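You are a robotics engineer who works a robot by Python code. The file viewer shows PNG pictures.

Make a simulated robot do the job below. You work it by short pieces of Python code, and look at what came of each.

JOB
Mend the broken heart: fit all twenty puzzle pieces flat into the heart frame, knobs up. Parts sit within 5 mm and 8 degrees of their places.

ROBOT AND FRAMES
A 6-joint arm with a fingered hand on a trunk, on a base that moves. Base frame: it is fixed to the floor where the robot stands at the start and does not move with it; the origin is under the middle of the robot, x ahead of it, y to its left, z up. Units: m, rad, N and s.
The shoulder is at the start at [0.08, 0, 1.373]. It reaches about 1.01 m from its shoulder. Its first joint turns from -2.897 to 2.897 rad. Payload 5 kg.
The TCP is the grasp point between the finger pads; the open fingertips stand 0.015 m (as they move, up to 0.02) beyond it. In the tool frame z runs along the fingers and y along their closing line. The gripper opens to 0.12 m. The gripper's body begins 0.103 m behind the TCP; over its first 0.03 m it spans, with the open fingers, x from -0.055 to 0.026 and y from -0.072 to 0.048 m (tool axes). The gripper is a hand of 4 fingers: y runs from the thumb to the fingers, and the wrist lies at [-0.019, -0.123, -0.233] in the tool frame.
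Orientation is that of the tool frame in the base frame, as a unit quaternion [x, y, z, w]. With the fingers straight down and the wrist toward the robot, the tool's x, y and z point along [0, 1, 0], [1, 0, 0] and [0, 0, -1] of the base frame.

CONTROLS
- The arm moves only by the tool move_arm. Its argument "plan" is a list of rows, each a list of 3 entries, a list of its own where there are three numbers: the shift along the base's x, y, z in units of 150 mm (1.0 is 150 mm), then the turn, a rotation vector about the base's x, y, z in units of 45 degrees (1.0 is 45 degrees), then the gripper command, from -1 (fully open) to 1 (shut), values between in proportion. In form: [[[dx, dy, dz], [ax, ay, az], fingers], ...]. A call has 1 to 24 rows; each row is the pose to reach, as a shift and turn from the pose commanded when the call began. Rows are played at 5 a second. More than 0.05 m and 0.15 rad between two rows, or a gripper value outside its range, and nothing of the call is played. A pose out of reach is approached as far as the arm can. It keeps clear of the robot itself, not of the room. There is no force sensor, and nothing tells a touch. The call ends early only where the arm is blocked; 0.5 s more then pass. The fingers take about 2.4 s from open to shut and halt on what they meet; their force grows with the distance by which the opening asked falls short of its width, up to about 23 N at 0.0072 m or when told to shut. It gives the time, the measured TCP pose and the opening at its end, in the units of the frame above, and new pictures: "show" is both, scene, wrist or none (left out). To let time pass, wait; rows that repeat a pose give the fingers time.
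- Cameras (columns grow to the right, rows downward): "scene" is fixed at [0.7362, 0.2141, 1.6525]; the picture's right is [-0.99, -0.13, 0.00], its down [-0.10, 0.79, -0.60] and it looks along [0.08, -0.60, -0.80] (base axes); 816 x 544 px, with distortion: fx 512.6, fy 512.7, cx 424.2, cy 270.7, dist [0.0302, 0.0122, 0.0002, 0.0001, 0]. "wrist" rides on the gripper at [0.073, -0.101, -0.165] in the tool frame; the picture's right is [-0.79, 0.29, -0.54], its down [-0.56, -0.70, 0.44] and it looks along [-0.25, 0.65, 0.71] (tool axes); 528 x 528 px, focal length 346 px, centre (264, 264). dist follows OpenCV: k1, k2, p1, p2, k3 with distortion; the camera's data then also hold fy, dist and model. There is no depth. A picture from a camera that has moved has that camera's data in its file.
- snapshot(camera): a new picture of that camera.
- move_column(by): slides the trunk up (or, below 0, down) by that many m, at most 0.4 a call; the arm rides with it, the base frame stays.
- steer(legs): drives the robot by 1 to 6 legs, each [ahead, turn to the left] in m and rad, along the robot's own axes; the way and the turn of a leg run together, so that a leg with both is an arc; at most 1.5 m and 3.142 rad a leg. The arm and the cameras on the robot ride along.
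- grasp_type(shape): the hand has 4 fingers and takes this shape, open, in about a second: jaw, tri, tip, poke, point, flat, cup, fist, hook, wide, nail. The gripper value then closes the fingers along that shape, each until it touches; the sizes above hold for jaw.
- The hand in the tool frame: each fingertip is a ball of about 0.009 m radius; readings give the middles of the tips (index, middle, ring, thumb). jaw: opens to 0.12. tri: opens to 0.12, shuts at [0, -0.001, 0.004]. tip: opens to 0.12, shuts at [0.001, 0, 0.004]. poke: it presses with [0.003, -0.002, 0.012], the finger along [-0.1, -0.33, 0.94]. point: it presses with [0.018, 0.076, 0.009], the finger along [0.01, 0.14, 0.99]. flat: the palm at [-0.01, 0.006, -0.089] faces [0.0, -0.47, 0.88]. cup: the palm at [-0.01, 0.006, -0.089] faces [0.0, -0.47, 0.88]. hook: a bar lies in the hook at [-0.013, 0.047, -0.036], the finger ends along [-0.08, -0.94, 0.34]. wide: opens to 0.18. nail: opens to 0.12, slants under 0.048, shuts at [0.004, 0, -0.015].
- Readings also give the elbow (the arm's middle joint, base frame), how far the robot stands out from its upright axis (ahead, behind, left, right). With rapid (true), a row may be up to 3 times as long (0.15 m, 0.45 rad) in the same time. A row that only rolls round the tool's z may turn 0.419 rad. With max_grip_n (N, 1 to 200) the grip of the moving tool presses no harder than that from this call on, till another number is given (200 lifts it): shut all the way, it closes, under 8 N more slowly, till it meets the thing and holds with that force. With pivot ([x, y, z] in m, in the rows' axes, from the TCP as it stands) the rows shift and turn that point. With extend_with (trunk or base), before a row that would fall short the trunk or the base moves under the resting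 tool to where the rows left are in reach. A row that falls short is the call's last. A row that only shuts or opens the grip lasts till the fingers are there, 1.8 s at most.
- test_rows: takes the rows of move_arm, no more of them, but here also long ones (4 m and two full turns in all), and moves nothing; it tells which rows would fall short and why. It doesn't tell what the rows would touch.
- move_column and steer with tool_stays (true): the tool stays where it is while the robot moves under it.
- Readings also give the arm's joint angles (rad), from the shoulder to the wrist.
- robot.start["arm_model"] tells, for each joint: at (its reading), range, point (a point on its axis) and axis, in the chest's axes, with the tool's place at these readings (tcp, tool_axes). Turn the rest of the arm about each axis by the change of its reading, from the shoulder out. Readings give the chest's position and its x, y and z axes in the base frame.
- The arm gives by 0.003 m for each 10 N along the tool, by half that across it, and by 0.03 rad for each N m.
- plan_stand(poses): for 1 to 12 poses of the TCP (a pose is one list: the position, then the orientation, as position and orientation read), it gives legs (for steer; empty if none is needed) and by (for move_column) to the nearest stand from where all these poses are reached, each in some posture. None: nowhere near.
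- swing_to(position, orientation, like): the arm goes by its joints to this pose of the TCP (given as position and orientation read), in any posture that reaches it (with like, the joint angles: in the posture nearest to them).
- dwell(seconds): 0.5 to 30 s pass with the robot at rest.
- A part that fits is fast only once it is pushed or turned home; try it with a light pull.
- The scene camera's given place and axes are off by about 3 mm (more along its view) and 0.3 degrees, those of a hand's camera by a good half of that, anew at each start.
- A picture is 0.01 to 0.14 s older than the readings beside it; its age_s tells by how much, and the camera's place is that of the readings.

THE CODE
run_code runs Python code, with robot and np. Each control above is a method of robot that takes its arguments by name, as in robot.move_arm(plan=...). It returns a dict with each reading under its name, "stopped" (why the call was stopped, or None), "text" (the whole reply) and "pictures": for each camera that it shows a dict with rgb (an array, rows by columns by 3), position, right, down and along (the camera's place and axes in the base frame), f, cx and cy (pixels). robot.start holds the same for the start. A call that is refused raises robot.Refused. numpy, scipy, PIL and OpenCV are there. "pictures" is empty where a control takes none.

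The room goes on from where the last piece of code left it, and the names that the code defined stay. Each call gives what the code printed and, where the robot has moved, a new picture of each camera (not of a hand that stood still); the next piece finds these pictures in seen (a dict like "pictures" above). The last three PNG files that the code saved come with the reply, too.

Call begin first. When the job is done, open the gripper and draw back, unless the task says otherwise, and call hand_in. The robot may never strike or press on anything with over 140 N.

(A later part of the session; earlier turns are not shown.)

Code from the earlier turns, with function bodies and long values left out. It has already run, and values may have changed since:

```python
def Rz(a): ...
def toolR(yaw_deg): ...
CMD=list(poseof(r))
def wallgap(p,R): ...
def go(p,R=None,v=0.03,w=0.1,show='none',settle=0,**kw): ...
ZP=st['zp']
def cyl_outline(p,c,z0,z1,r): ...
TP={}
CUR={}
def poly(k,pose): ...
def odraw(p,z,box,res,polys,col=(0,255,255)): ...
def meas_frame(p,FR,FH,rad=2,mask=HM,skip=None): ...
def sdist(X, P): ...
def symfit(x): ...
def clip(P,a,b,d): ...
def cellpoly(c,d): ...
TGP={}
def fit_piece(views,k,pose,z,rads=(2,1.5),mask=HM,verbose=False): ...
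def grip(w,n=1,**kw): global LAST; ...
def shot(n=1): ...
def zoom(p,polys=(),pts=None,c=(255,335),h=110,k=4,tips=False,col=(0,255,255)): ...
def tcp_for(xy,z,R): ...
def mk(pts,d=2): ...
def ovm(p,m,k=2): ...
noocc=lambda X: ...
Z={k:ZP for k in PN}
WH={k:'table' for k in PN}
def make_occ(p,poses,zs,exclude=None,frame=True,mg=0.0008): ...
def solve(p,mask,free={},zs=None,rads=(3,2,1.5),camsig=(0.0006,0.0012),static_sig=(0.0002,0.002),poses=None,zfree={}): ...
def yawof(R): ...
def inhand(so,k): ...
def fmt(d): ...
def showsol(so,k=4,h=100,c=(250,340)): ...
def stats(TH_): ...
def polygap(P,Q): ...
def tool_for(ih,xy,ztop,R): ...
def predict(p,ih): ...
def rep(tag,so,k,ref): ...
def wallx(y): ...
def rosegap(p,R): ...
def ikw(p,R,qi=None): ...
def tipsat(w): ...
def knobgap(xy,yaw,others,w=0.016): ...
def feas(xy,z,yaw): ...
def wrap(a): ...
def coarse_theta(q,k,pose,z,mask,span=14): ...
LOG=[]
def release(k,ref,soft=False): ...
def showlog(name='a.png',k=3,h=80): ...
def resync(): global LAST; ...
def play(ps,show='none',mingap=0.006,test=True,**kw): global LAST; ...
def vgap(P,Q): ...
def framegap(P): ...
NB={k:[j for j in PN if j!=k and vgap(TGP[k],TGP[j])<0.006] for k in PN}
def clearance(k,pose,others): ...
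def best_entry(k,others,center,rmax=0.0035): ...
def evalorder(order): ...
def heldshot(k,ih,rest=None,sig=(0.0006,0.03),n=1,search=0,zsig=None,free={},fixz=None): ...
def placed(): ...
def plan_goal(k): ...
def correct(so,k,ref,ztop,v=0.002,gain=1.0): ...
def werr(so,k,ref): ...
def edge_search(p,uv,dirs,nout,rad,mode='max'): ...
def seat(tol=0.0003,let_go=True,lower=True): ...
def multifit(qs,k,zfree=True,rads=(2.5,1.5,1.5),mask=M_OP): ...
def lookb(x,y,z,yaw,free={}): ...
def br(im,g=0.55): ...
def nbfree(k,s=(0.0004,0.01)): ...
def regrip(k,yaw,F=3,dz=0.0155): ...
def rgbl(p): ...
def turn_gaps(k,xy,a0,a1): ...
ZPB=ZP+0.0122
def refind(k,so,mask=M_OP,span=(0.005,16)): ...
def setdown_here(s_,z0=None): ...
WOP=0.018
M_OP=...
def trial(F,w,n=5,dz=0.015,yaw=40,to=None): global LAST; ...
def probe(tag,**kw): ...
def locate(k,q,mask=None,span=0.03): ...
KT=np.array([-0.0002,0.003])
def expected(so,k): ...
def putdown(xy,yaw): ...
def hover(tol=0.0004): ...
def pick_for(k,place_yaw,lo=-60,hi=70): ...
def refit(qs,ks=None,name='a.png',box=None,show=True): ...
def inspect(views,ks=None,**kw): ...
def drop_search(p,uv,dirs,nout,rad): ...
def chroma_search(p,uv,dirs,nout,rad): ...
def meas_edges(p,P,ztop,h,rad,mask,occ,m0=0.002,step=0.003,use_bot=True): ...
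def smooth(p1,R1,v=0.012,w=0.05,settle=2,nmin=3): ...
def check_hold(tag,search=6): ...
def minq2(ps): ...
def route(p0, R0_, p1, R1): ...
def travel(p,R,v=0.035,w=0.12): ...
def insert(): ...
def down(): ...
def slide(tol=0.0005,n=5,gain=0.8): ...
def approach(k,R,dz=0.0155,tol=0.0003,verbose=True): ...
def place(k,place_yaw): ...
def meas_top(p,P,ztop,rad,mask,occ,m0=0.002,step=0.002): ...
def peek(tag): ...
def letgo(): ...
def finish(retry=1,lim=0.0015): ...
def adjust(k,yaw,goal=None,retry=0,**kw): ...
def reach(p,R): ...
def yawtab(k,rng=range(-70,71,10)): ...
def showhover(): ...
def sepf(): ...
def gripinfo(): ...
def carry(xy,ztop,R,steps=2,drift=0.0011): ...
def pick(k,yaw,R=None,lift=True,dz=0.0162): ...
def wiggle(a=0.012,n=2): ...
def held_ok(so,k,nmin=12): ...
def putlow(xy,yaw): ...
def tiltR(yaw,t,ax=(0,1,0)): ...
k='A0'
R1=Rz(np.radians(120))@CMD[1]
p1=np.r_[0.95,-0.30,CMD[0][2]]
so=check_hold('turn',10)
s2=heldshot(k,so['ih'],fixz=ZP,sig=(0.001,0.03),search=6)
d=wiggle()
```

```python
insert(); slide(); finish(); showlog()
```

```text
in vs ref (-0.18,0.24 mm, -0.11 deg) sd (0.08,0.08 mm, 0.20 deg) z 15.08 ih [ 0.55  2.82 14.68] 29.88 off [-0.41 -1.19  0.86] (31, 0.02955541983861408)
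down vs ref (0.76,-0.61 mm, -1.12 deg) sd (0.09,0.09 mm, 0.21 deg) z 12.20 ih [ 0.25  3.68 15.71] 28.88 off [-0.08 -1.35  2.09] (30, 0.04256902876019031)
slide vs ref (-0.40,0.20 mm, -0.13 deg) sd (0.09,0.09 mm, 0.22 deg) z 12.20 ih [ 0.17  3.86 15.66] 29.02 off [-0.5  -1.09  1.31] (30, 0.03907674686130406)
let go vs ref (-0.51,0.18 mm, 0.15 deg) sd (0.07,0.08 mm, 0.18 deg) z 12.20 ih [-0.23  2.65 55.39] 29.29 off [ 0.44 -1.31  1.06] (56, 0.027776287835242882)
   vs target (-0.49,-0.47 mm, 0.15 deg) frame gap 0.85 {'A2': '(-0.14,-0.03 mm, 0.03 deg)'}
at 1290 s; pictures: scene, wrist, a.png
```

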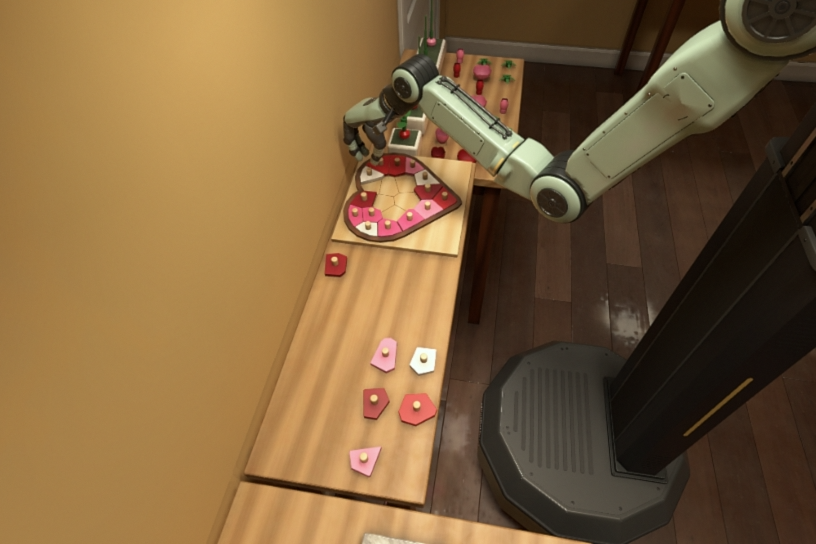

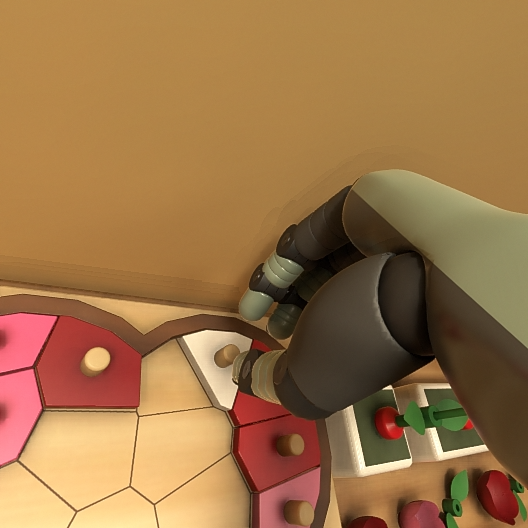

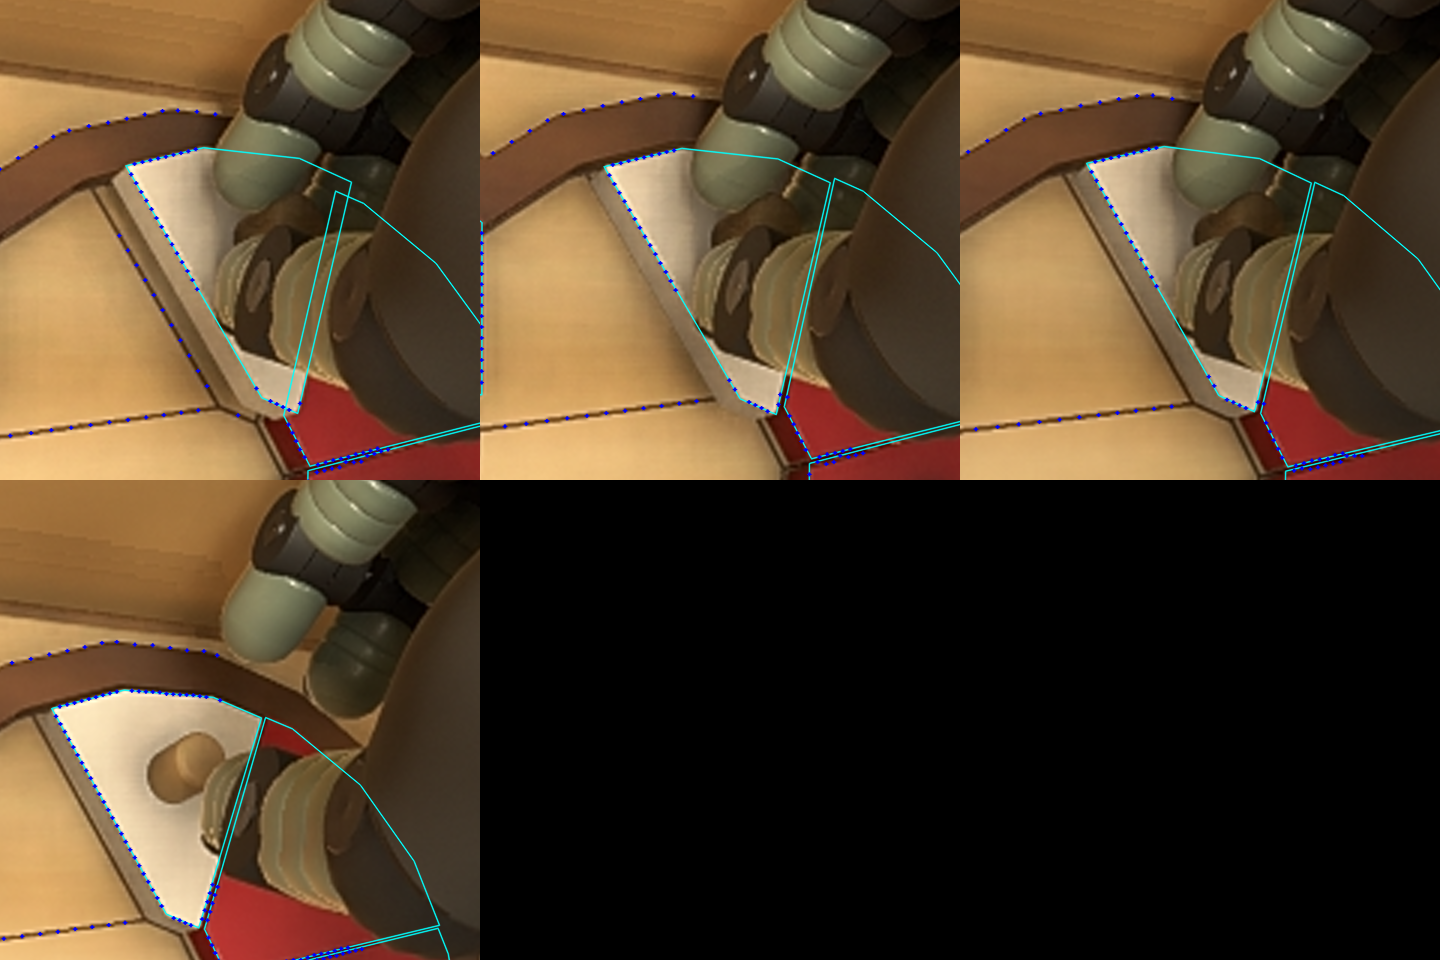

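```python
qs=inspect([(0.95,-0.68,0.885,0),(0.945,-0.66,0.885,-30),(0.93,-0.62,0.885,45),(0.90,-0.66,0.885,15)],['A0','A2','B4','A3','C4','B2','A1','D3','B3'],box=(0.83,1.02,-0.75,-0.55))
yawtab('C0',range(-70,71,10))
```

```text
A0 cell 19 vs target (-0.53,-0.49 mm, 0.23 deg) moved (-0.04,-0.02 mm, 0.08 deg) n 148 med 0.09 dz 0.11 frame 0.85
A2 cell 20 vs target (0.26,-0.81 mm, 0.39 deg) moved (-0.12,0.05 mm, -0.10 deg) n 118 med 0.08 dz -1.42 frame -0.44
B4 cell 16 vs target (0.58,-0.36 mm, 0.80 deg) moved (-0.13,0.14 mm, 0.24 deg) n 205 med 0.15 dz -0.28 frame 0.14
A3 cell 15 vs target (0.68,-1.06 mm, -0.06 deg) moved (-0.07,0.09 mm, 0.05 deg) n 206 med 0.08 dz -0.08 frame -0.19
C4 cell 2 vs target (0.68,0.30 mm, 0.55 deg) moved (0.01,-0.20 mm, -0.15 deg) n 285 med 0.14 dz -0.40 frame 0.05
B2 cell 4 vs target (0.01,0.30 mm, -0.07 deg) moved (-0.10,0.09 mm, -0.21 deg) n 254 med 0.08 dz -0.24 frame 23.54
A1 cell 1 vs target (0.23,0.81 mm, -0.32 deg) moved (-0.01,-0.03 mm, -0.17 deg) n 238 med 0.07 dz 0.03 frame -0.32
D3 cell 13 vs target (-0.35,-0.76 mm, 0.10 deg) moved (-0.08,0.10 mm, 0.03 deg) n 202 med 0.06 dz -0.15 frame -0.23
B3 cell 12 vs target (0.23,-1.59 mm, -0.51 deg) moved (-0.22,0.04 mm, 0.09 deg) n 210 med 0.16 dz -1.92 frame -0.33
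C0 theta -13.9 (place yaw: knob gap, wall gap | pick yaw: wall gap, q2)
   -70:   6.7   26.3 |   -84:  119.7 nan
   -60:   3.8   43.3 |   -74:  142.4 0.57
   -50:   1.6   38.7 |   -64:  166.4 0.50
   -40:   0.6   35.3 |   -54:  165.8 0.44
   -30:   0.9   33.0 |   -44:  161.9 0.38
   -20:   2.5   29.4 |   -34:  159.1 0.32
   -10:   5.0   25.2 |   -24:  156.9 0.27
     0:   7.8   22.4 |   -14:  152.0 0.22
    10:  10.7   21.3 |    -4:  148.7 0.18
    20:  13.9   21.9 |     6:  147.0 0.15
    30:  14.5   24.1 |    16:  146.9 0.12
    40:  13.3   23.2 |    26:  148.4 0.11
    50:  13.2   22.9 |    36:  149.1 0.12
    60:  12.8   23.9 |    46:  148.2 0.13
    70:   8.4   24.4 |    56:  148.9 0.15
at 1300 s; pictures: scene, wrist, a.png
```

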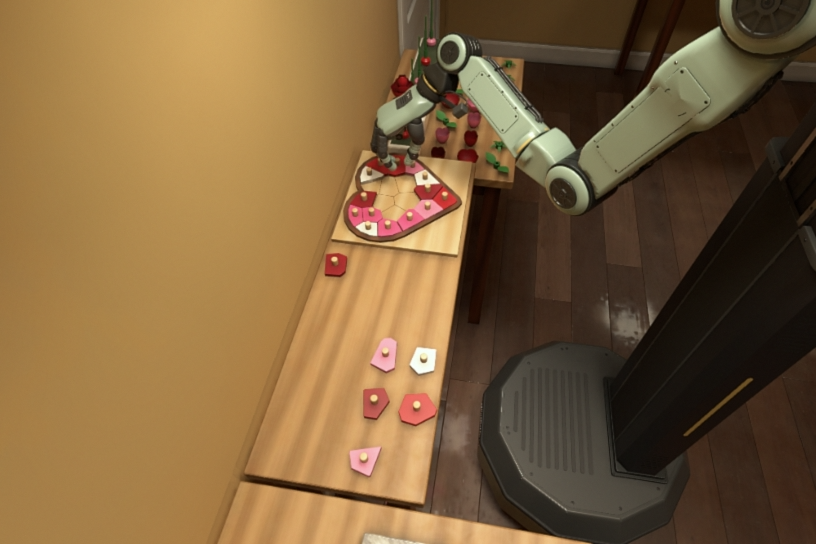

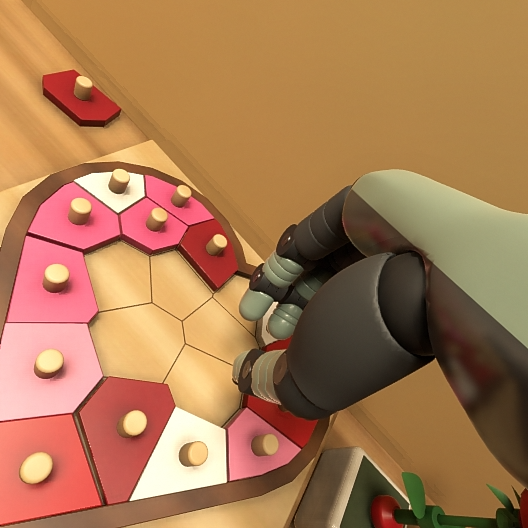

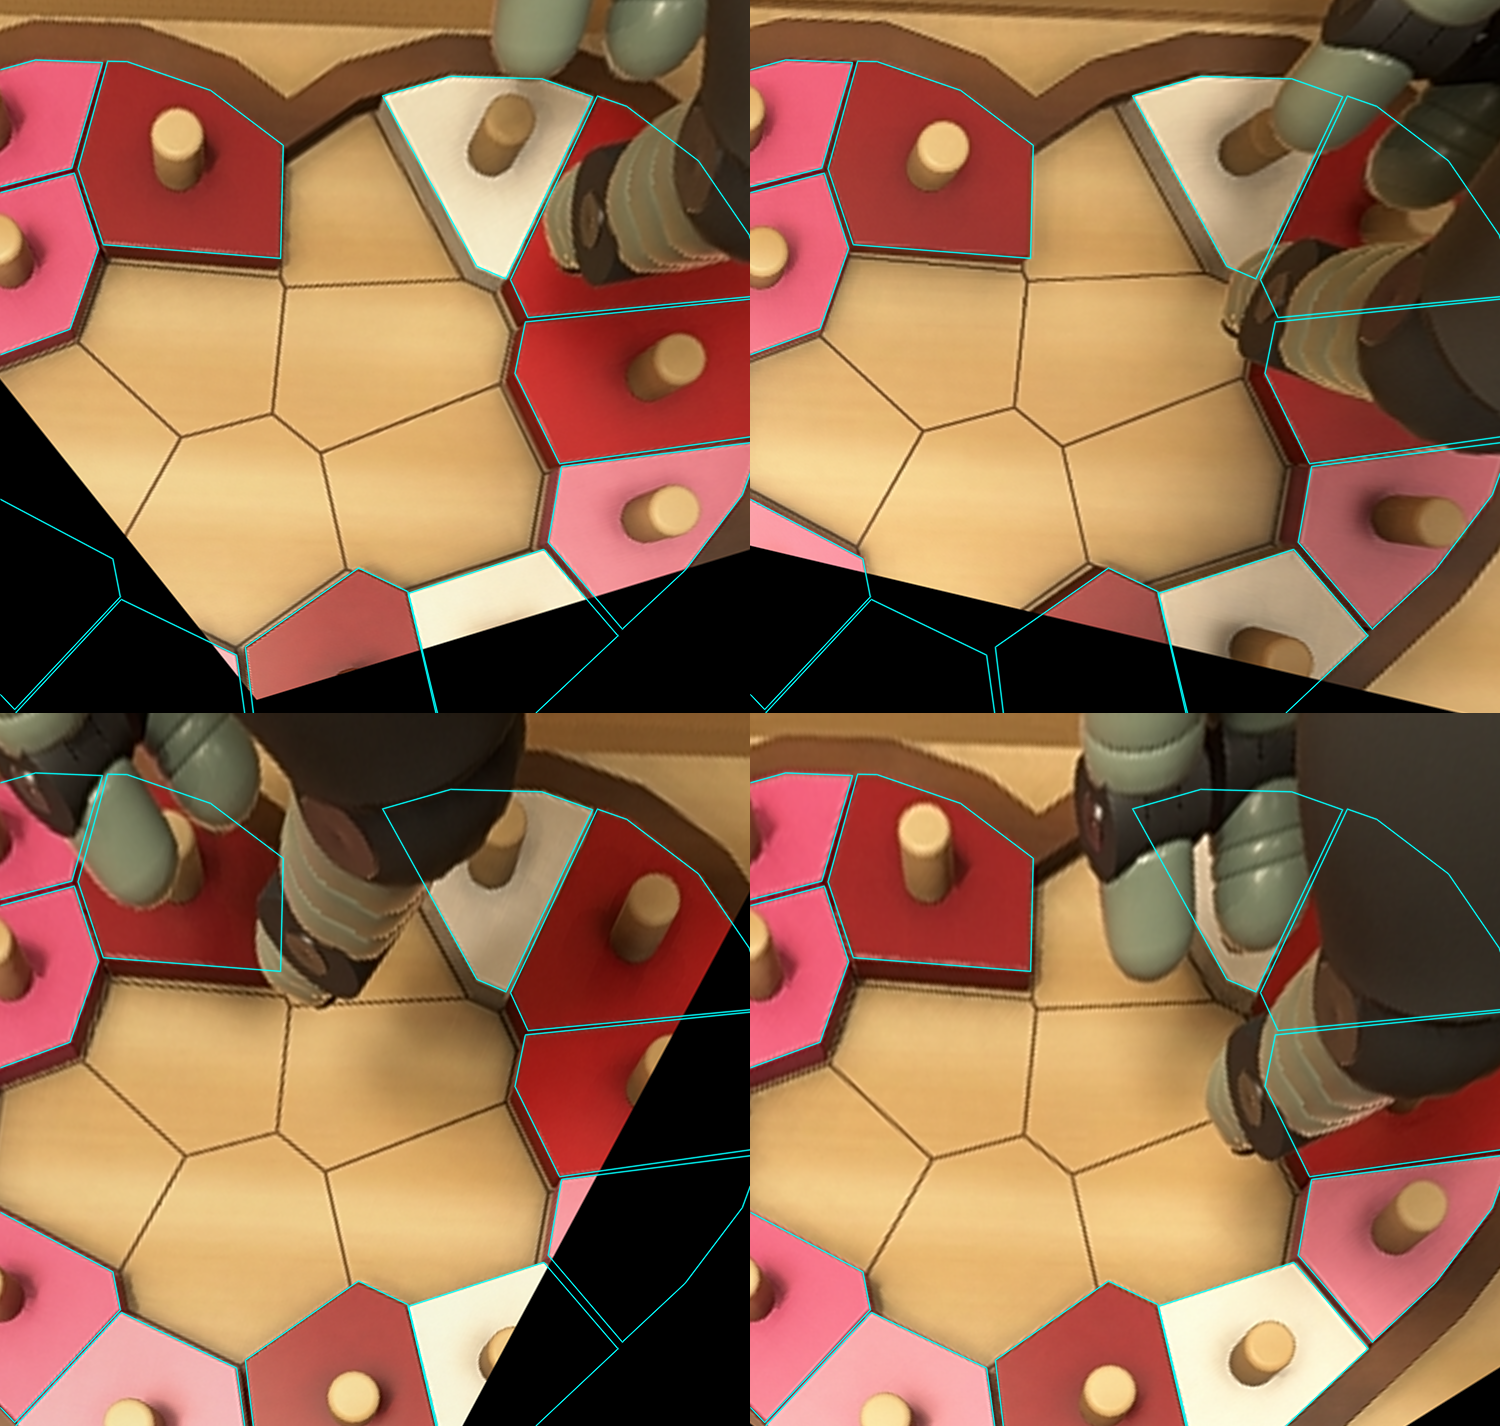

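```python
pick_for('C0',25,-68,72); d=wiggle(); print('drift %.2f'%(d*1e3)); assert d<0.0008
hover(); showhover()
```

```text
C0 pick yaw 11
C0 closed vs ref (0.18,0.46 mm, 0.35 deg) sd (0.19,0.26 mm, 0.23 deg) z 0.00 ih [ 0.28  3.3  16.19] -24.3 off [-0.81 -1.5   0.22] (32, 0.06090189589180701)
    before [-0.17  3.11 16.27] w 3.8 sep 23.6 tips [[11.4, 10.4, 4.7], [-10.1, 12.6, 4.5], [0.0, -12.1, 3.3]]
C0 lifted vs ref (-0.31,1.32 mm, 1.62 deg) sd (0.19,0.24 mm, 0.25 deg) z 5.41 ih [ 0.15  2.99 16.29] -23.01 off [-1.02 -0.45  0.73] (31, 0.07422952264381483)
   wiggle z 5 ih [0.34 3.2 ] -25.23 31 w 0.004 [ 11.4  11.1 -11.6]
   wiggle z 5 ih [0.65 3.31] -24.41 32 w 0.0052 [ 10.5  11.1 -12.1]
drift 0.60
C0 cell 18 goal bias [ 0.3  -0.32] gaps: frame 0.39 [0.84 1.6 ] entry [-3.4 -0.6] clearance 1.98
place yaw 24.4 knob gap 15.1 wall gap 25.7
   lift z 26 ih [0.78 3.37] -24.24 34 w 0.0052 [ 10.5  11.1 -12.1]
   lift z 46 ih [0.21 3.27] -25.73 34 w 0.0048 [ 11.3  11.1 -12.1]
   over z 39 ih [0.43 2.59] -21.79 20 w 0.0022 [ 11.4  12.  -12.2]
over vs ref (-0.93,0.01 mm, 2.05 deg) sd (0.11,0.12 mm, 0.44 deg) z 39.25 ih [ 0.43  2.59 16.4 ] -21.79 off [-0.35 -1.    0.92] (20, 0.03903595544792535)
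hover vs ref (0.10,0.44 mm, -0.18 deg) sd (0.10,0.12 mm, 0.40 deg) z 22.48 ih [ 0.4   2.53 16.41] -22.49 off [-0.18 -0.55  0.71] (21, 0.08643379909729573)
at 1332 s; pictures: scene, wrist, b.png
```

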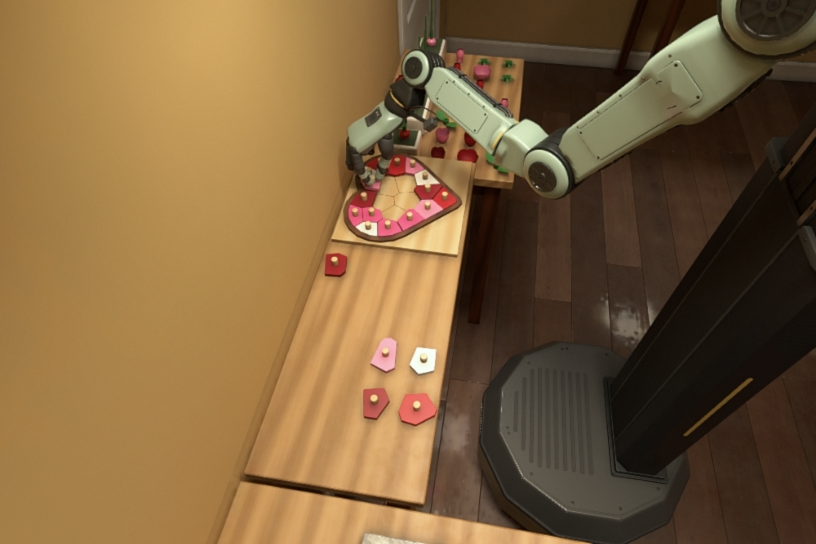

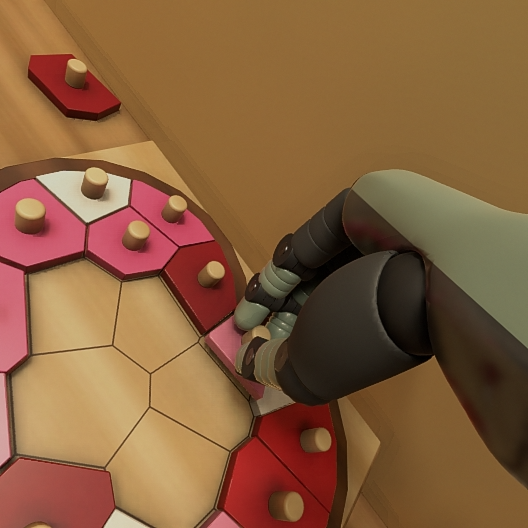

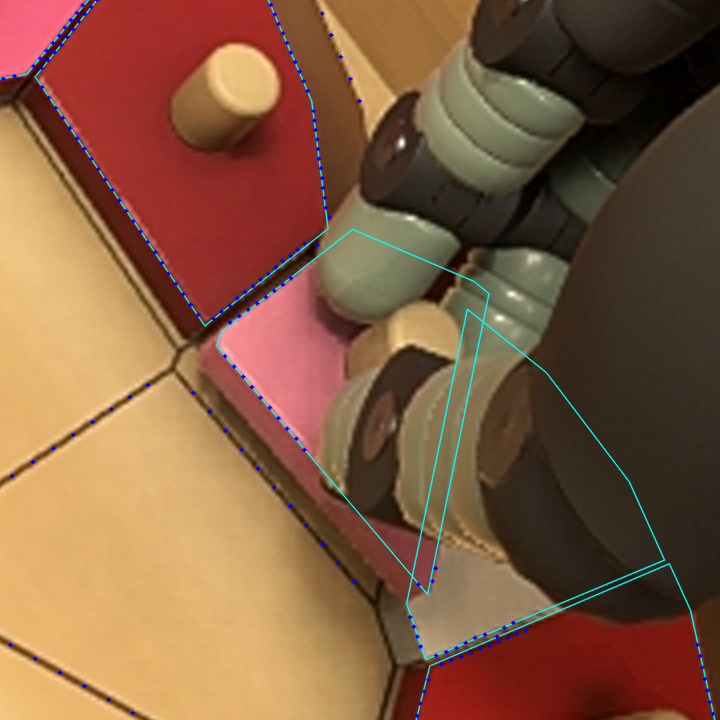

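```python
insert(); slide(); finish(); showlog(); yawtab('A4',range(-70,71,10))
```

```text
in vs ref (0.24,0.04 mm, -0.16 deg) sd (0.08,0.11 mm, 0.27 deg) z 14.84 ih [ 0.43  2.6  16.42] -22.45 off [-0.1  -1.01  0.36] (23, 0.05367882295542445)
down vs ref (0.70,0.29 mm, -1.48 deg) sd (0.08,0.10 mm, 0.29 deg) z 12.20 ih [ 0.81  3.1  16.76] -23.78 off [ 0.03 -1.29  0.9 ] (23, 0.03466524663843069)
slide vs ref (-0.81,-0.07 mm, -0.93 deg) sd (0.09,0.10 mm, 0.31 deg) z 12.20 ih [ 0.9   3.1  16.64] -24.27 off [-0.62 -1.41  0.73] (23, 0.02897931438309545)
slide vs ref (0.79,0.03 mm, -0.33 deg) sd (0.08,0.10 mm, 0.25 deg) z 12.20 ih [ 0.89  3.28 17.  ] -24.49 off [ 0.16 -1.43  1.1 ] (24, 0.02227865570507645)
slide vs ref (-0.43,-0.33 mm, -0.10 deg) sd (0.08,0.10 mm, 0.27 deg) z 12.20 ih [ 0.83  3.08 16.67] -24.25 off [-0.27 -1.62  0.77] (23, 0.02380894788068795)
let go vs ref (-0.86,0.61 mm, 0.45 deg) sd (0.07,0.07 mm, 0.23 deg) z 12.20 ih [ 0.85  2.48 56.8 ] -23.7 off [-0.45 -0.51  0.9 ] (54, 0.04900794050884311)
   vs target (-0.56,0.30 mm, 0.45 deg) frame gap 0.78 {'A0': '(-0.15,-0.06 mm, -0.02 deg)', 'C4': '(0.03,0.13 mm, 0.00 deg)'}
A4 theta -10.7 (place yaw: knob gap, wall gap | pick yaw: wall gap, q2)
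   -70:  18.3  102.2 |   -81:  -25.3 nan
   -60:  18.4  119.2 |   -71:   -2.1 0.34
   -50:  19.5  114.6 |   -61:   16.9 0.29
   -40:  20.9  111.1 |   -51:   12.2 0.25
   -30:  19.4  108.9 |   -41:    8.7 0.21
   -20:  16.2  105.3 |   -31:    6.4 0.18
   -10:  12.2  101.0 |   -21:    3.0 0.17
     0:   8.9   98.3 |   -11:   -1.3 0.16
    10:   6.5   97.2 |    -1:   -4.2 0.17
    20:   5.6   97.7 |     9:   -5.4 0.19
    30:   6.3   99.9 |    19:   -5.0 0.22
    40:   8.5   99.1 |    29:   -2.9 0.26
    50:  11.7   98.8 |    39:   -3.5 0.31
    60:  15.5   99.8 |    49:   -3.9 0.37
    70:  14.5  100.3 |    59:   -2.8 0.43
at 1342 s; pictures: scene, wrist, a.png
```

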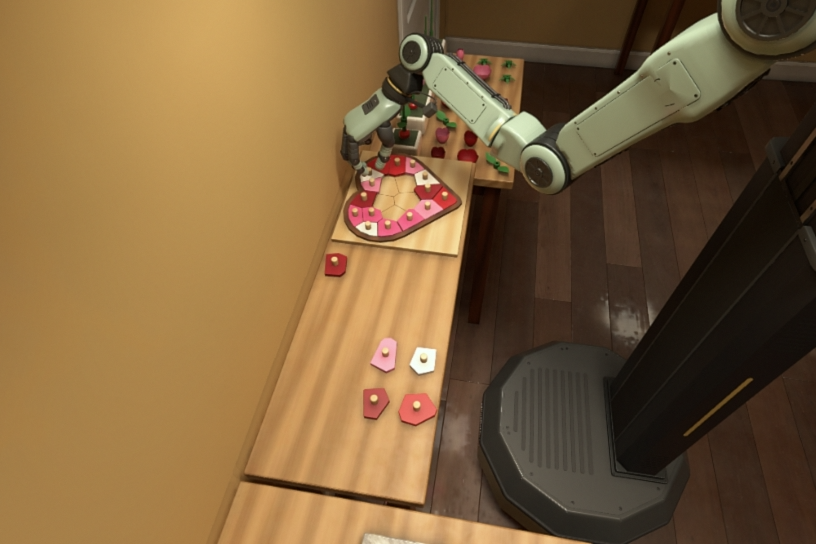

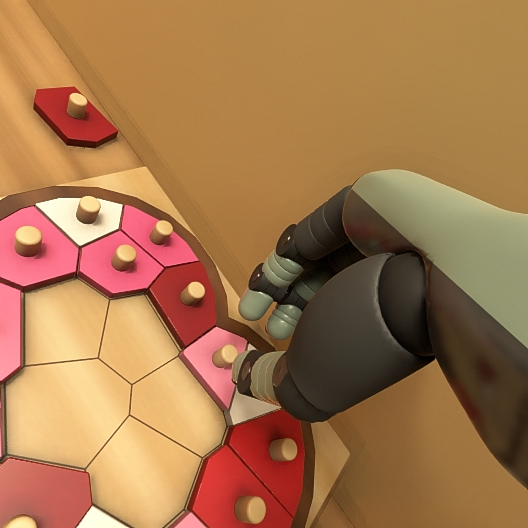

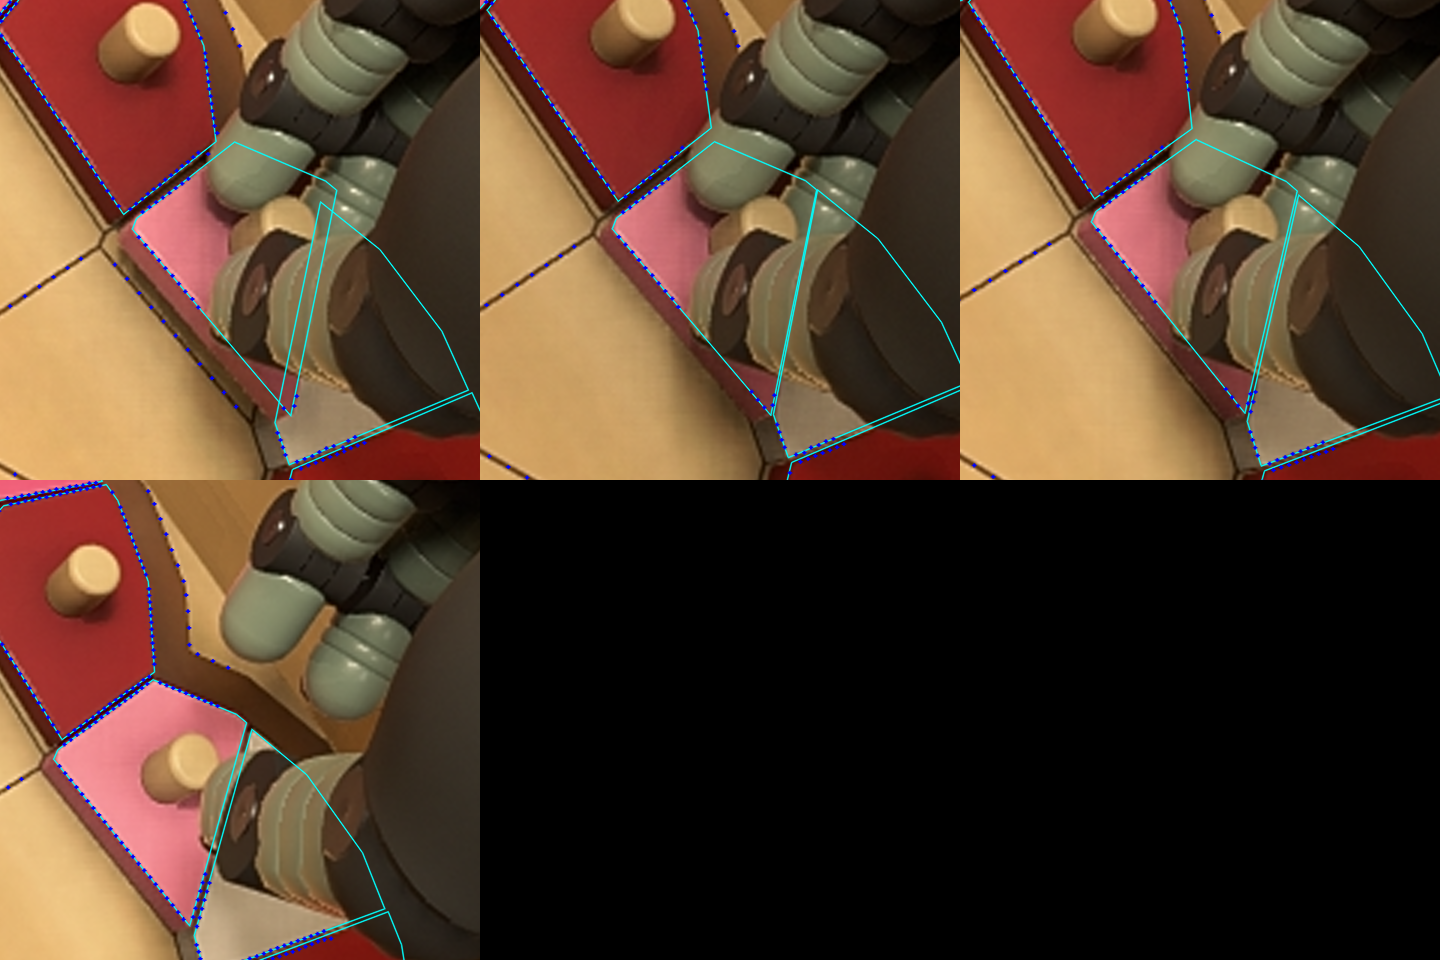

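```python
plan_goal('A4')
g=TP['B3']+np.r_[-0.0007,-0.0005,0]; P=poly('B3',g)
print('B3 goal gaps',round(framegap(P)*1e3,2),{j:round(vgap(P,poly(j,CUR[j]) if WH[j]=='board' else TGP[j])*1e3,2) for j in NB['B3']})
print([ (yw,round(knobgap(CUR['B3'][:2],yw,[CUR[j][:2] for j in placed() if j!='B3'],WOP)*1e3,1)) for yw in range(-40,61,10)])
```

```text
A4 cell 14 goal bias [ 0.17 -0.8 ] gaps: frame 31.59 [1.36 0.7  0.75 1.65] entry [2.7 2.2] clearance 1.62
B3 goal gaps -0.25 {'A4': np.float64(1.62), 'B0': np.float64(1.06), 'C3': np.float64(1.54), 'D1': np.float64(2.06), 'D3': np.float64(1.5)}
[(-40, 5.3), (-30, 6.1), (-20, 6.5), (-10, 8.1), (0, 11.0), (10, 14.7), (20, 18.8), (30, 22.8), (40, 22.7), (50, 18.9), (60, 14.5)]
at 1342 s; pictures: none, as the robot has not moved
```

```python
adjust('B3',25,goal=TP['B3']+np.r_[-0.0007,-0.0004,0]); showlog(); plan_goal('A4')
```

```text
B3 closed vs ref (0.35,1.20 mm, 1.31 deg) sd (0.09,0.14 mm, 0.22 deg) z 12.20 ih [ 0.43  3.52 17.5 ] -24.36 off [-0.59 -1.55  1.73] (45, 0.0910236997655879)
    before [-0.54  2.59 17.36] w 5.8 sep 21.5 tips [[10.4, 10.7, 3.5], [-12.1, 8.7, 3.8], [0.7, -11.8, 3.7]]
slide vs ref (-0.81,0.24 mm, 0.22 deg) sd (0.09,0.10 mm, 0.19 deg) z 12.20 ih [ 0.49  2.7  17.5 ] -24.41 off [-0.66 -1.03  1.73] (48, 0.05701805200743773)
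slide vs ref (-0.93,0.22 mm, 0.20 deg) sd (0.10,0.10 mm, 0.20 deg) z 12.20 ih [ 0.53  2.41 17.58] -23.94 off [-1.17 -0.77  1.82] (48, 0.08557383084404138)
slide vs ref (0.70,-0.44 mm, 0.06 deg) sd (0.09,0.13 mm, 0.20 deg) z 12.20 ih [ 0.64  3.07 17.53] -24.07 off [-0.83 -1.62  1.76] (45, 0.0640231982567312)
slide vs ref (-0.09,-0.18 mm, -0.05 deg) sd (0.10,0.10 mm, 0.19 deg) z 12.20 ih [ 0.25  2.17 17.53] -24.19 off [-0.39 -1.    1.76] (50, 0.060340492857174216)
let go vs ref (-0.13,-0.05 mm, 1.15 deg) sd (0.09,0.11 mm, 0.21 deg) z 12.20 ih [ 0.58  2.57 56.41] -22.99 off [-0.85 -1.48  0.64] (67, 0.09171024816646572)
   vs target (-0.83,-0.45 mm, 1.15 deg) frame gap -0.46 {'B0': '(-0.05,0.37 mm, -0.14 deg)', 'C3': '(-0.05,-0.09 mm, 0.20 deg)', 'D3': '(-0.14,-0.35 mm, -0.04 deg)'}
A4 cell 14 goal bias [-0.49 -0.84] gaps: frame 31.07 [1.2  1.65 1.   1.01] entry [2.2 2.7] clearance 2.44
at 1358 s; pictures: scene, wrist, a.png
```

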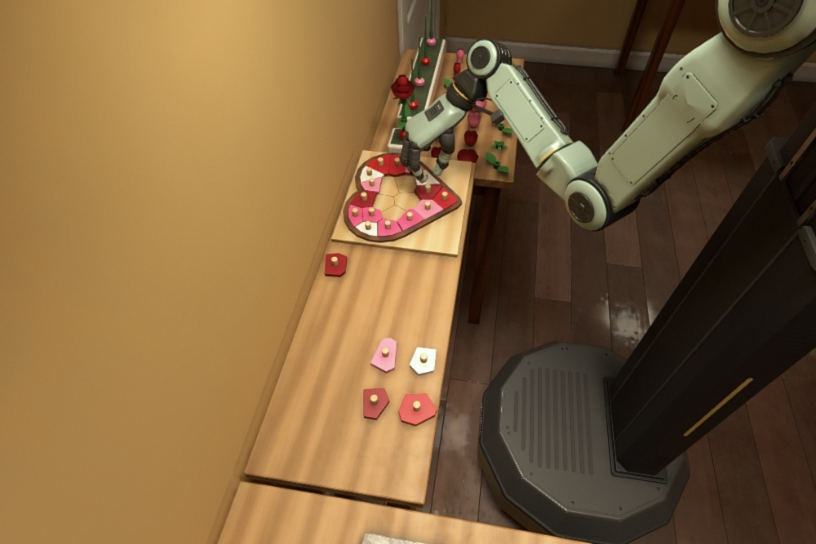

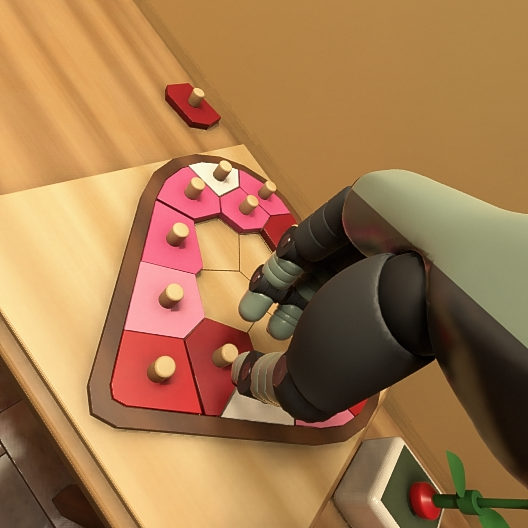

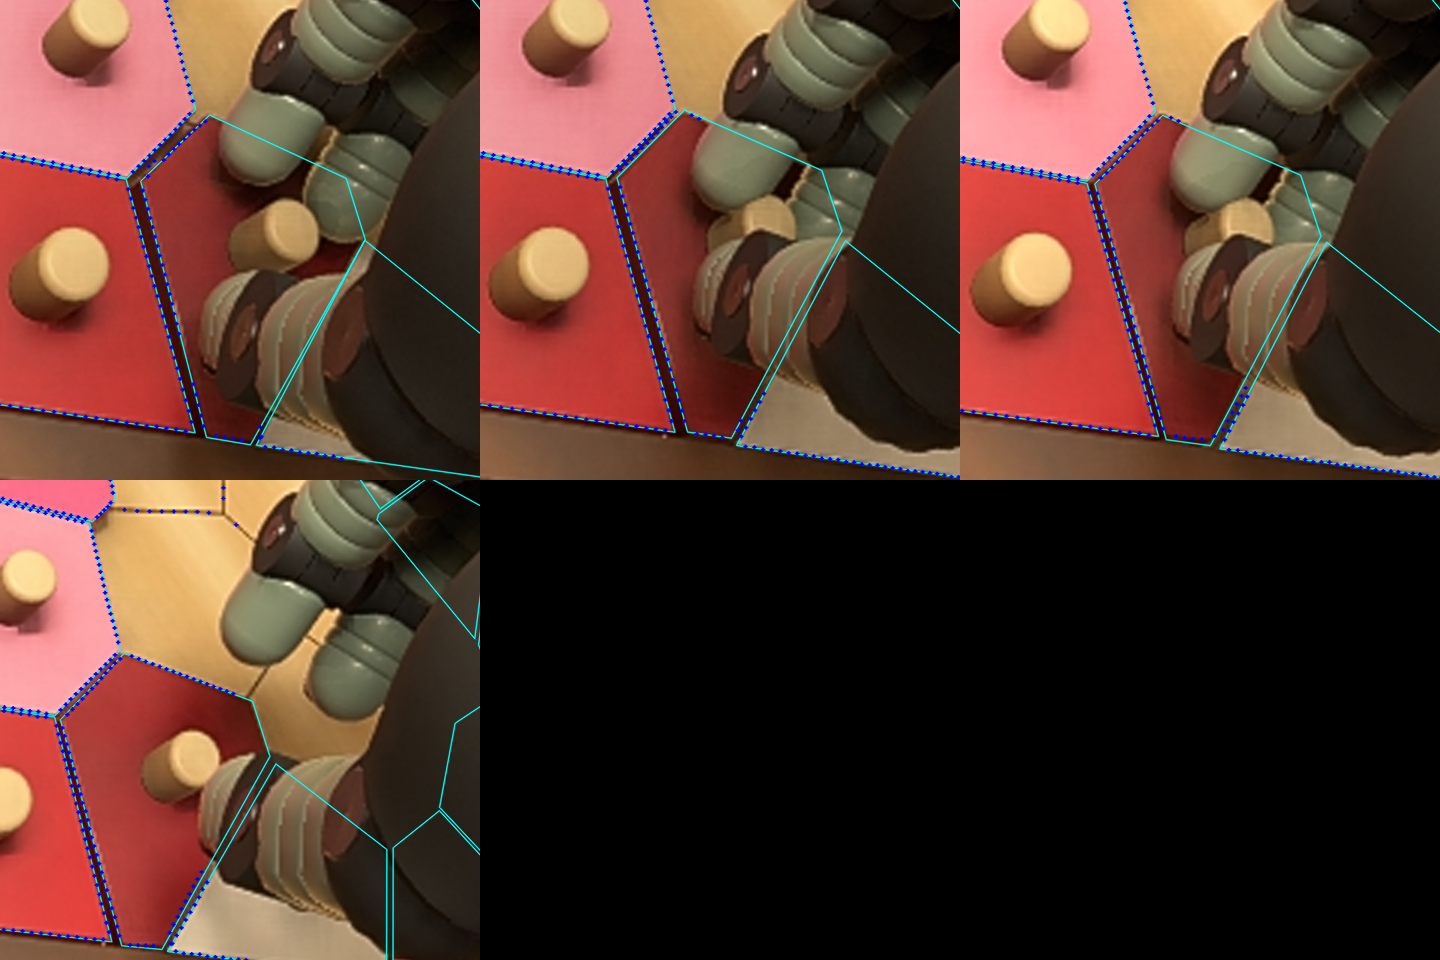

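```python
for j in ['B0','C3','D3']: CUR[j]=LOG[-1]['poses'][j]
travel([0.95,-0.44,0.885],toolR(10)); q=shot(2); so=solve(q,M_OP,{'A4':(0.001,0.02)}); print(fmt(so['poses']['A4']-CUR['A4']),so['info']['A4']); CUR['A4']=so['poses']['A4']
pick('A4',-57); 
smooth(CMD[0]+[-0.025,0.01,0],CMD[1],v=0.005); check_hold('away')
putlow((0.925,-0.365),-35); showlog(); print(np.degrees(CUR['A4'][2]))
```

```text
(0.16,0.51 mm, -0.02 deg) (69, 0.12504445351623883)
A4 closed vs ref (-1.07,0.68 mm, -0.48 deg) sd (0.29,0.27 mm, 0.34 deg) z -0.00 ih [-0.82  2.23 16.78] 45.99 off [-0.51 -0.01  1.84] (43, 0.10534351785686141)
    before [-0.06  3.41 16.38] w 4.7 sep 23.4 tips [[11.1, 8.8, 5.3], [-12.7, 11.6, 3.9], [0.0, -13.2, 3.5]]
A4 lifted vs ref (-1.14,0.13 mm, 0.59 deg) sd (0.30,0.26 mm, 0.41 deg) z 3.76 ih [-0.8   2.65 16.92] 47.0 off [-0.8  -0.22  0.75] (33, 0.13981592754420544)
   away z 4 ih [-0.99  2.45] 47.62 33 w 0.0049 [  8.5  10.3 -13.2]
   over z 5 ih [-0.99  2.28] 45.52 42 w 0.0056 [  9.4  10.3 -13.2]
A4 down vs ref (-1.02,0.34 mm, -2.78 deg) sd (0.21,0.21 mm, 0.37 deg) z -0.00 ih [-0.72  2.21 16.5 ] 45.02 off [-1.   -1.01  0.79] (43, 0.11781870037512465)
A4 let go vs ref (-0.67,1.13 mm, -1.05 deg) sd (0.22,0.22 mm, 0.23 deg) z -0.00 ih [-0.24  1.61 46.89] 46.8 off [-0.59 -0.75  1.18] (47, 0.11850215075524806)
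   shift in tool axes [ 0.85 -0.17] 1.73
11.574428290420864
at 1379 s; pictures: scene, wrist, a.png
```

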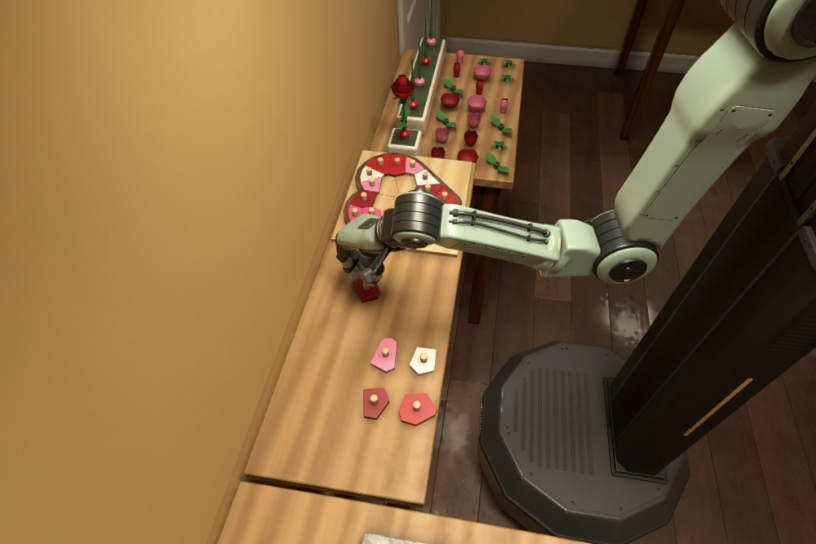

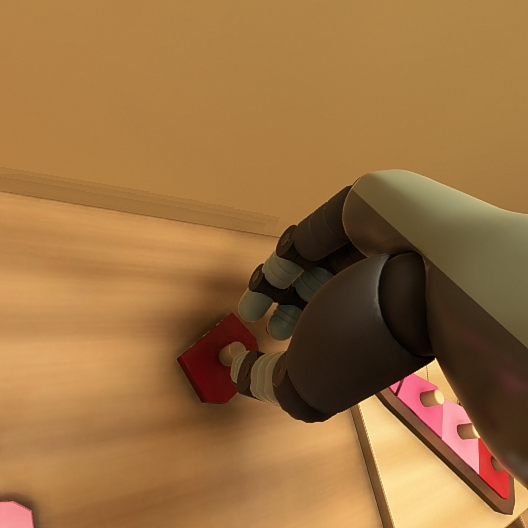

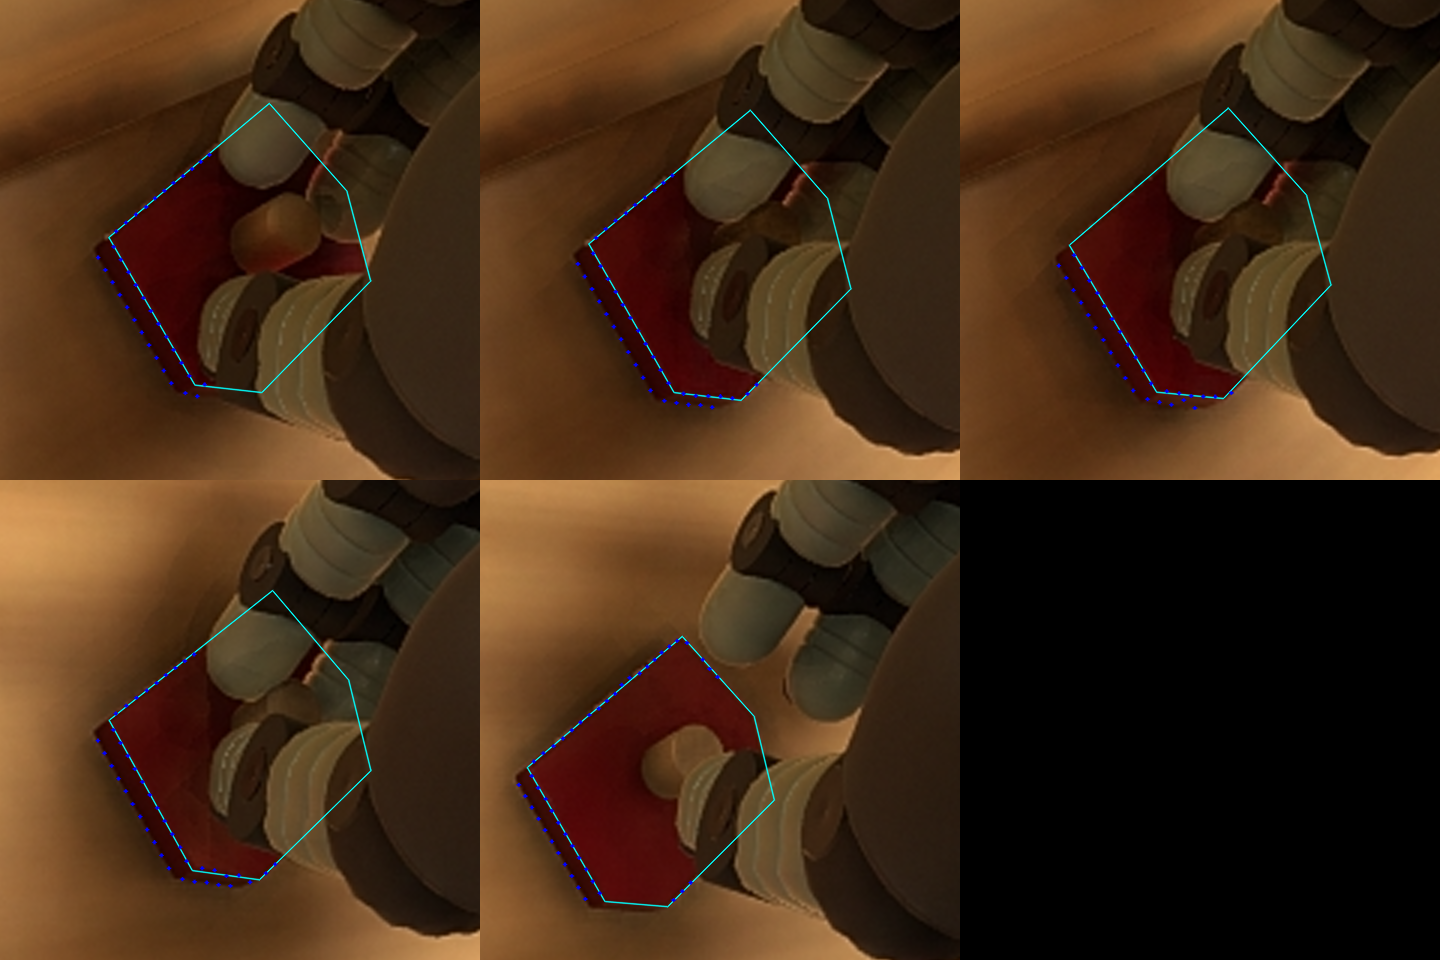

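```python
pick_for('A4',-8,-68,72); d=wiggle(); print('drift %.2f'%(d*1e3)); assert d<0.0008
hover(); showhover()
```

```text
A4 pick yaw 4
A4 closed vs ref (-0.24,-0.58 mm, 2.55 deg) sd (0.18,0.18 mm, 0.36 deg) z -0.00 ih [-0.36  2.66 16.79] 11.32 off [-0.32 -1.56  1.1 ] (38, 0.10470161838492358)
    before [ 0.16  2.92 16.72] w 6.5 sep 22.8 tips [[11.1, 9.6, 4.1], [-10.8, 11.2, 4.1], [-0.2, -12.4, 2.8]]
A4 lifted vs ref (-0.12,-0.63 mm, 3.51 deg) sd (0.19,0.18 mm, 0.39 deg) z 4.35 ih [-0.44  2.64 16.85] 12.29 off [-0.2  -1.52  0.5 ] (37, 0.11892868823356262)
   wiggle z 4 ih [-0.45  2.71] 12.64 37 w 0.0064 [  9.6  11.2 -12.4]
   wiggle z 4 ih [-0.4   2.75] 12.69 37 w 0.0064 [  9.6  11.2 -12.4]
drift 0.12
A4 cell 14 goal bias [-0.65 -0.89] gaps: frame 30.92 [1.12 1.52 1.03 1.09] entry [2.2 2.7] clearance 2.47
place yaw -12.7 knob gap 12.5 wall gap 100.2
   lift z 25 ih [-0.44  2.72] 13.05 37 w 0.0064 [  9.6  11.2 -12.4]
   lift z 45 ih [-0.44  2.71] 13.07 37 w 0.0064 [  9.6  11.2 -12.4]
   over z 39 ih [-0.52  3.3 ] 13.6 21 w 0.0066 [  9.6  11.2 -12.4]
over vs ref (0.09,-0.28 mm, 0.59 deg) sd (0.16,0.13 mm, 0.49 deg) z 39.28 ih [-0.52  3.3  16.92] 13.6 off [-0.46 -1.09  1.07] (21, 0.16334654364727821)
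hover vs ref (0.29,-0.26 mm, 0.10 deg) sd (0.14,0.09 mm, 0.42 deg) z 22.14 ih [-0.51  3.37 17.04] 13.62 off [-0.23 -1.36  0.64] (34, 0.18287812756579086)
at 1402 s; pictures: scene, wrist, b.png
```

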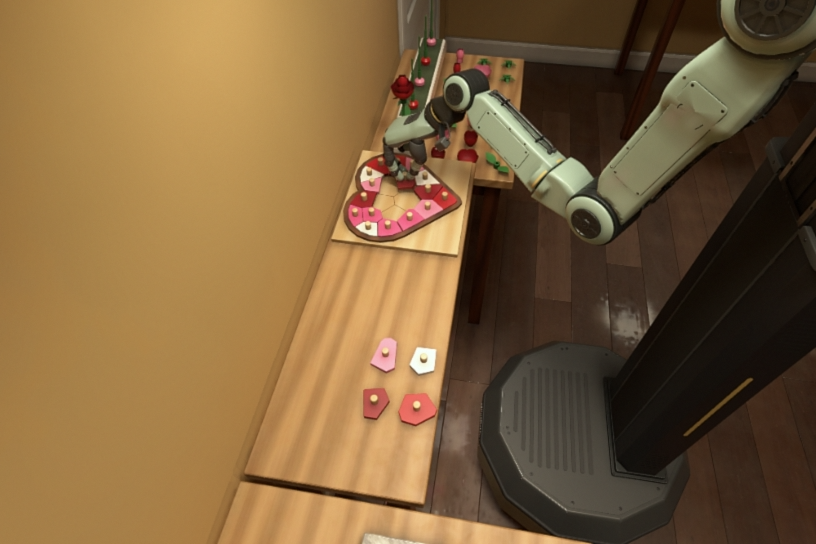

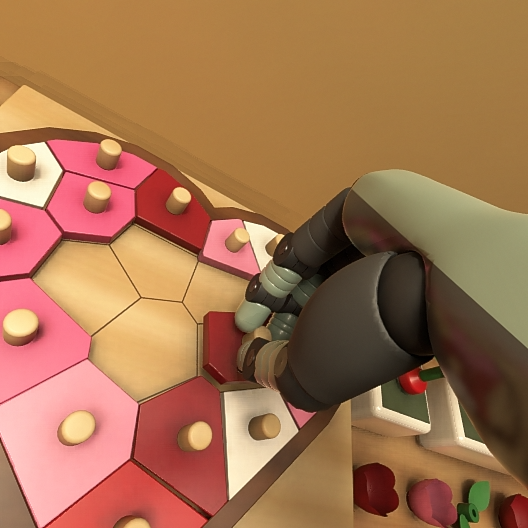

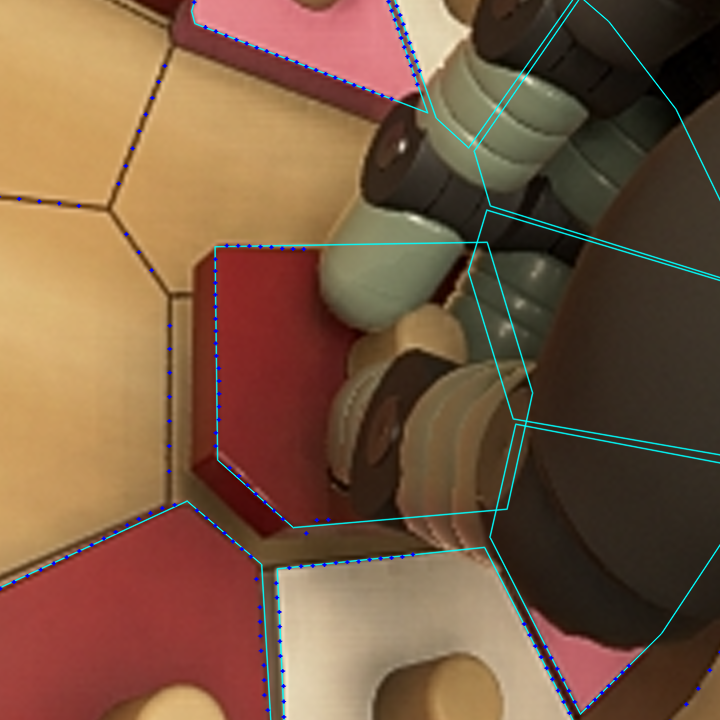

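```python
insert(); slide(); finish(); showlog()
```

```text
in vs ref (0.24,-0.81 mm, -0.12 deg) sd (0.13,0.08 mm, 0.38 deg) z 15.61 ih [-0.46  3.45 17.13] 13.39 off [-0.37 -1.94  1.14] (35, 0.15478773699972165)
down vs ref (0.06,-0.23 mm, -0.74 deg) sd (0.12,0.07 mm, 0.34 deg) z 12.20 ih [-0.34  3.26 16.85] 12.76 off [-0.41 -1.52  1.06] (35, 0.04654792897592491)
slide vs ref (0.85,0.15 mm, 0.13 deg) sd (0.13,0.07 mm, 0.34 deg) z 12.20 ih [-0.48  3.43 17.3 ] 13.12 off [ 0.19 -1.3   1.51] (35, 0.05903079132909758)
slide vs ref (0.09,0.14 mm, 0.68 deg) sd (0.12,0.08 mm, 0.37 deg) z 12.20 ih [-0.46  3.46 17.19] 13.65 off [ 0.07 -1.21  1.4 ] (35, 0.07018277777262334)
let go vs ref (-0.75,0.28 mm, -0.12 deg) sd (0.08,0.08 mm, 0.23 deg) z 12.20 ih [-0.17  3.39 57.21] 12.87 off [-0.81 -1.22  1.41] (61, 0.09788411166998262)
   vs target (-1.41,-0.61 mm, -0.12 deg) frame gap 30.54 {'A3': '(0.06,0.02 mm, -0.00 deg)', 'B3': '(0.37,0.49 mm, 0.55 deg)', 'D3': '(0.13,0.16 mm, 0.12 deg)'}
at 1411 s; pictures: scene, wrist, a.png
```

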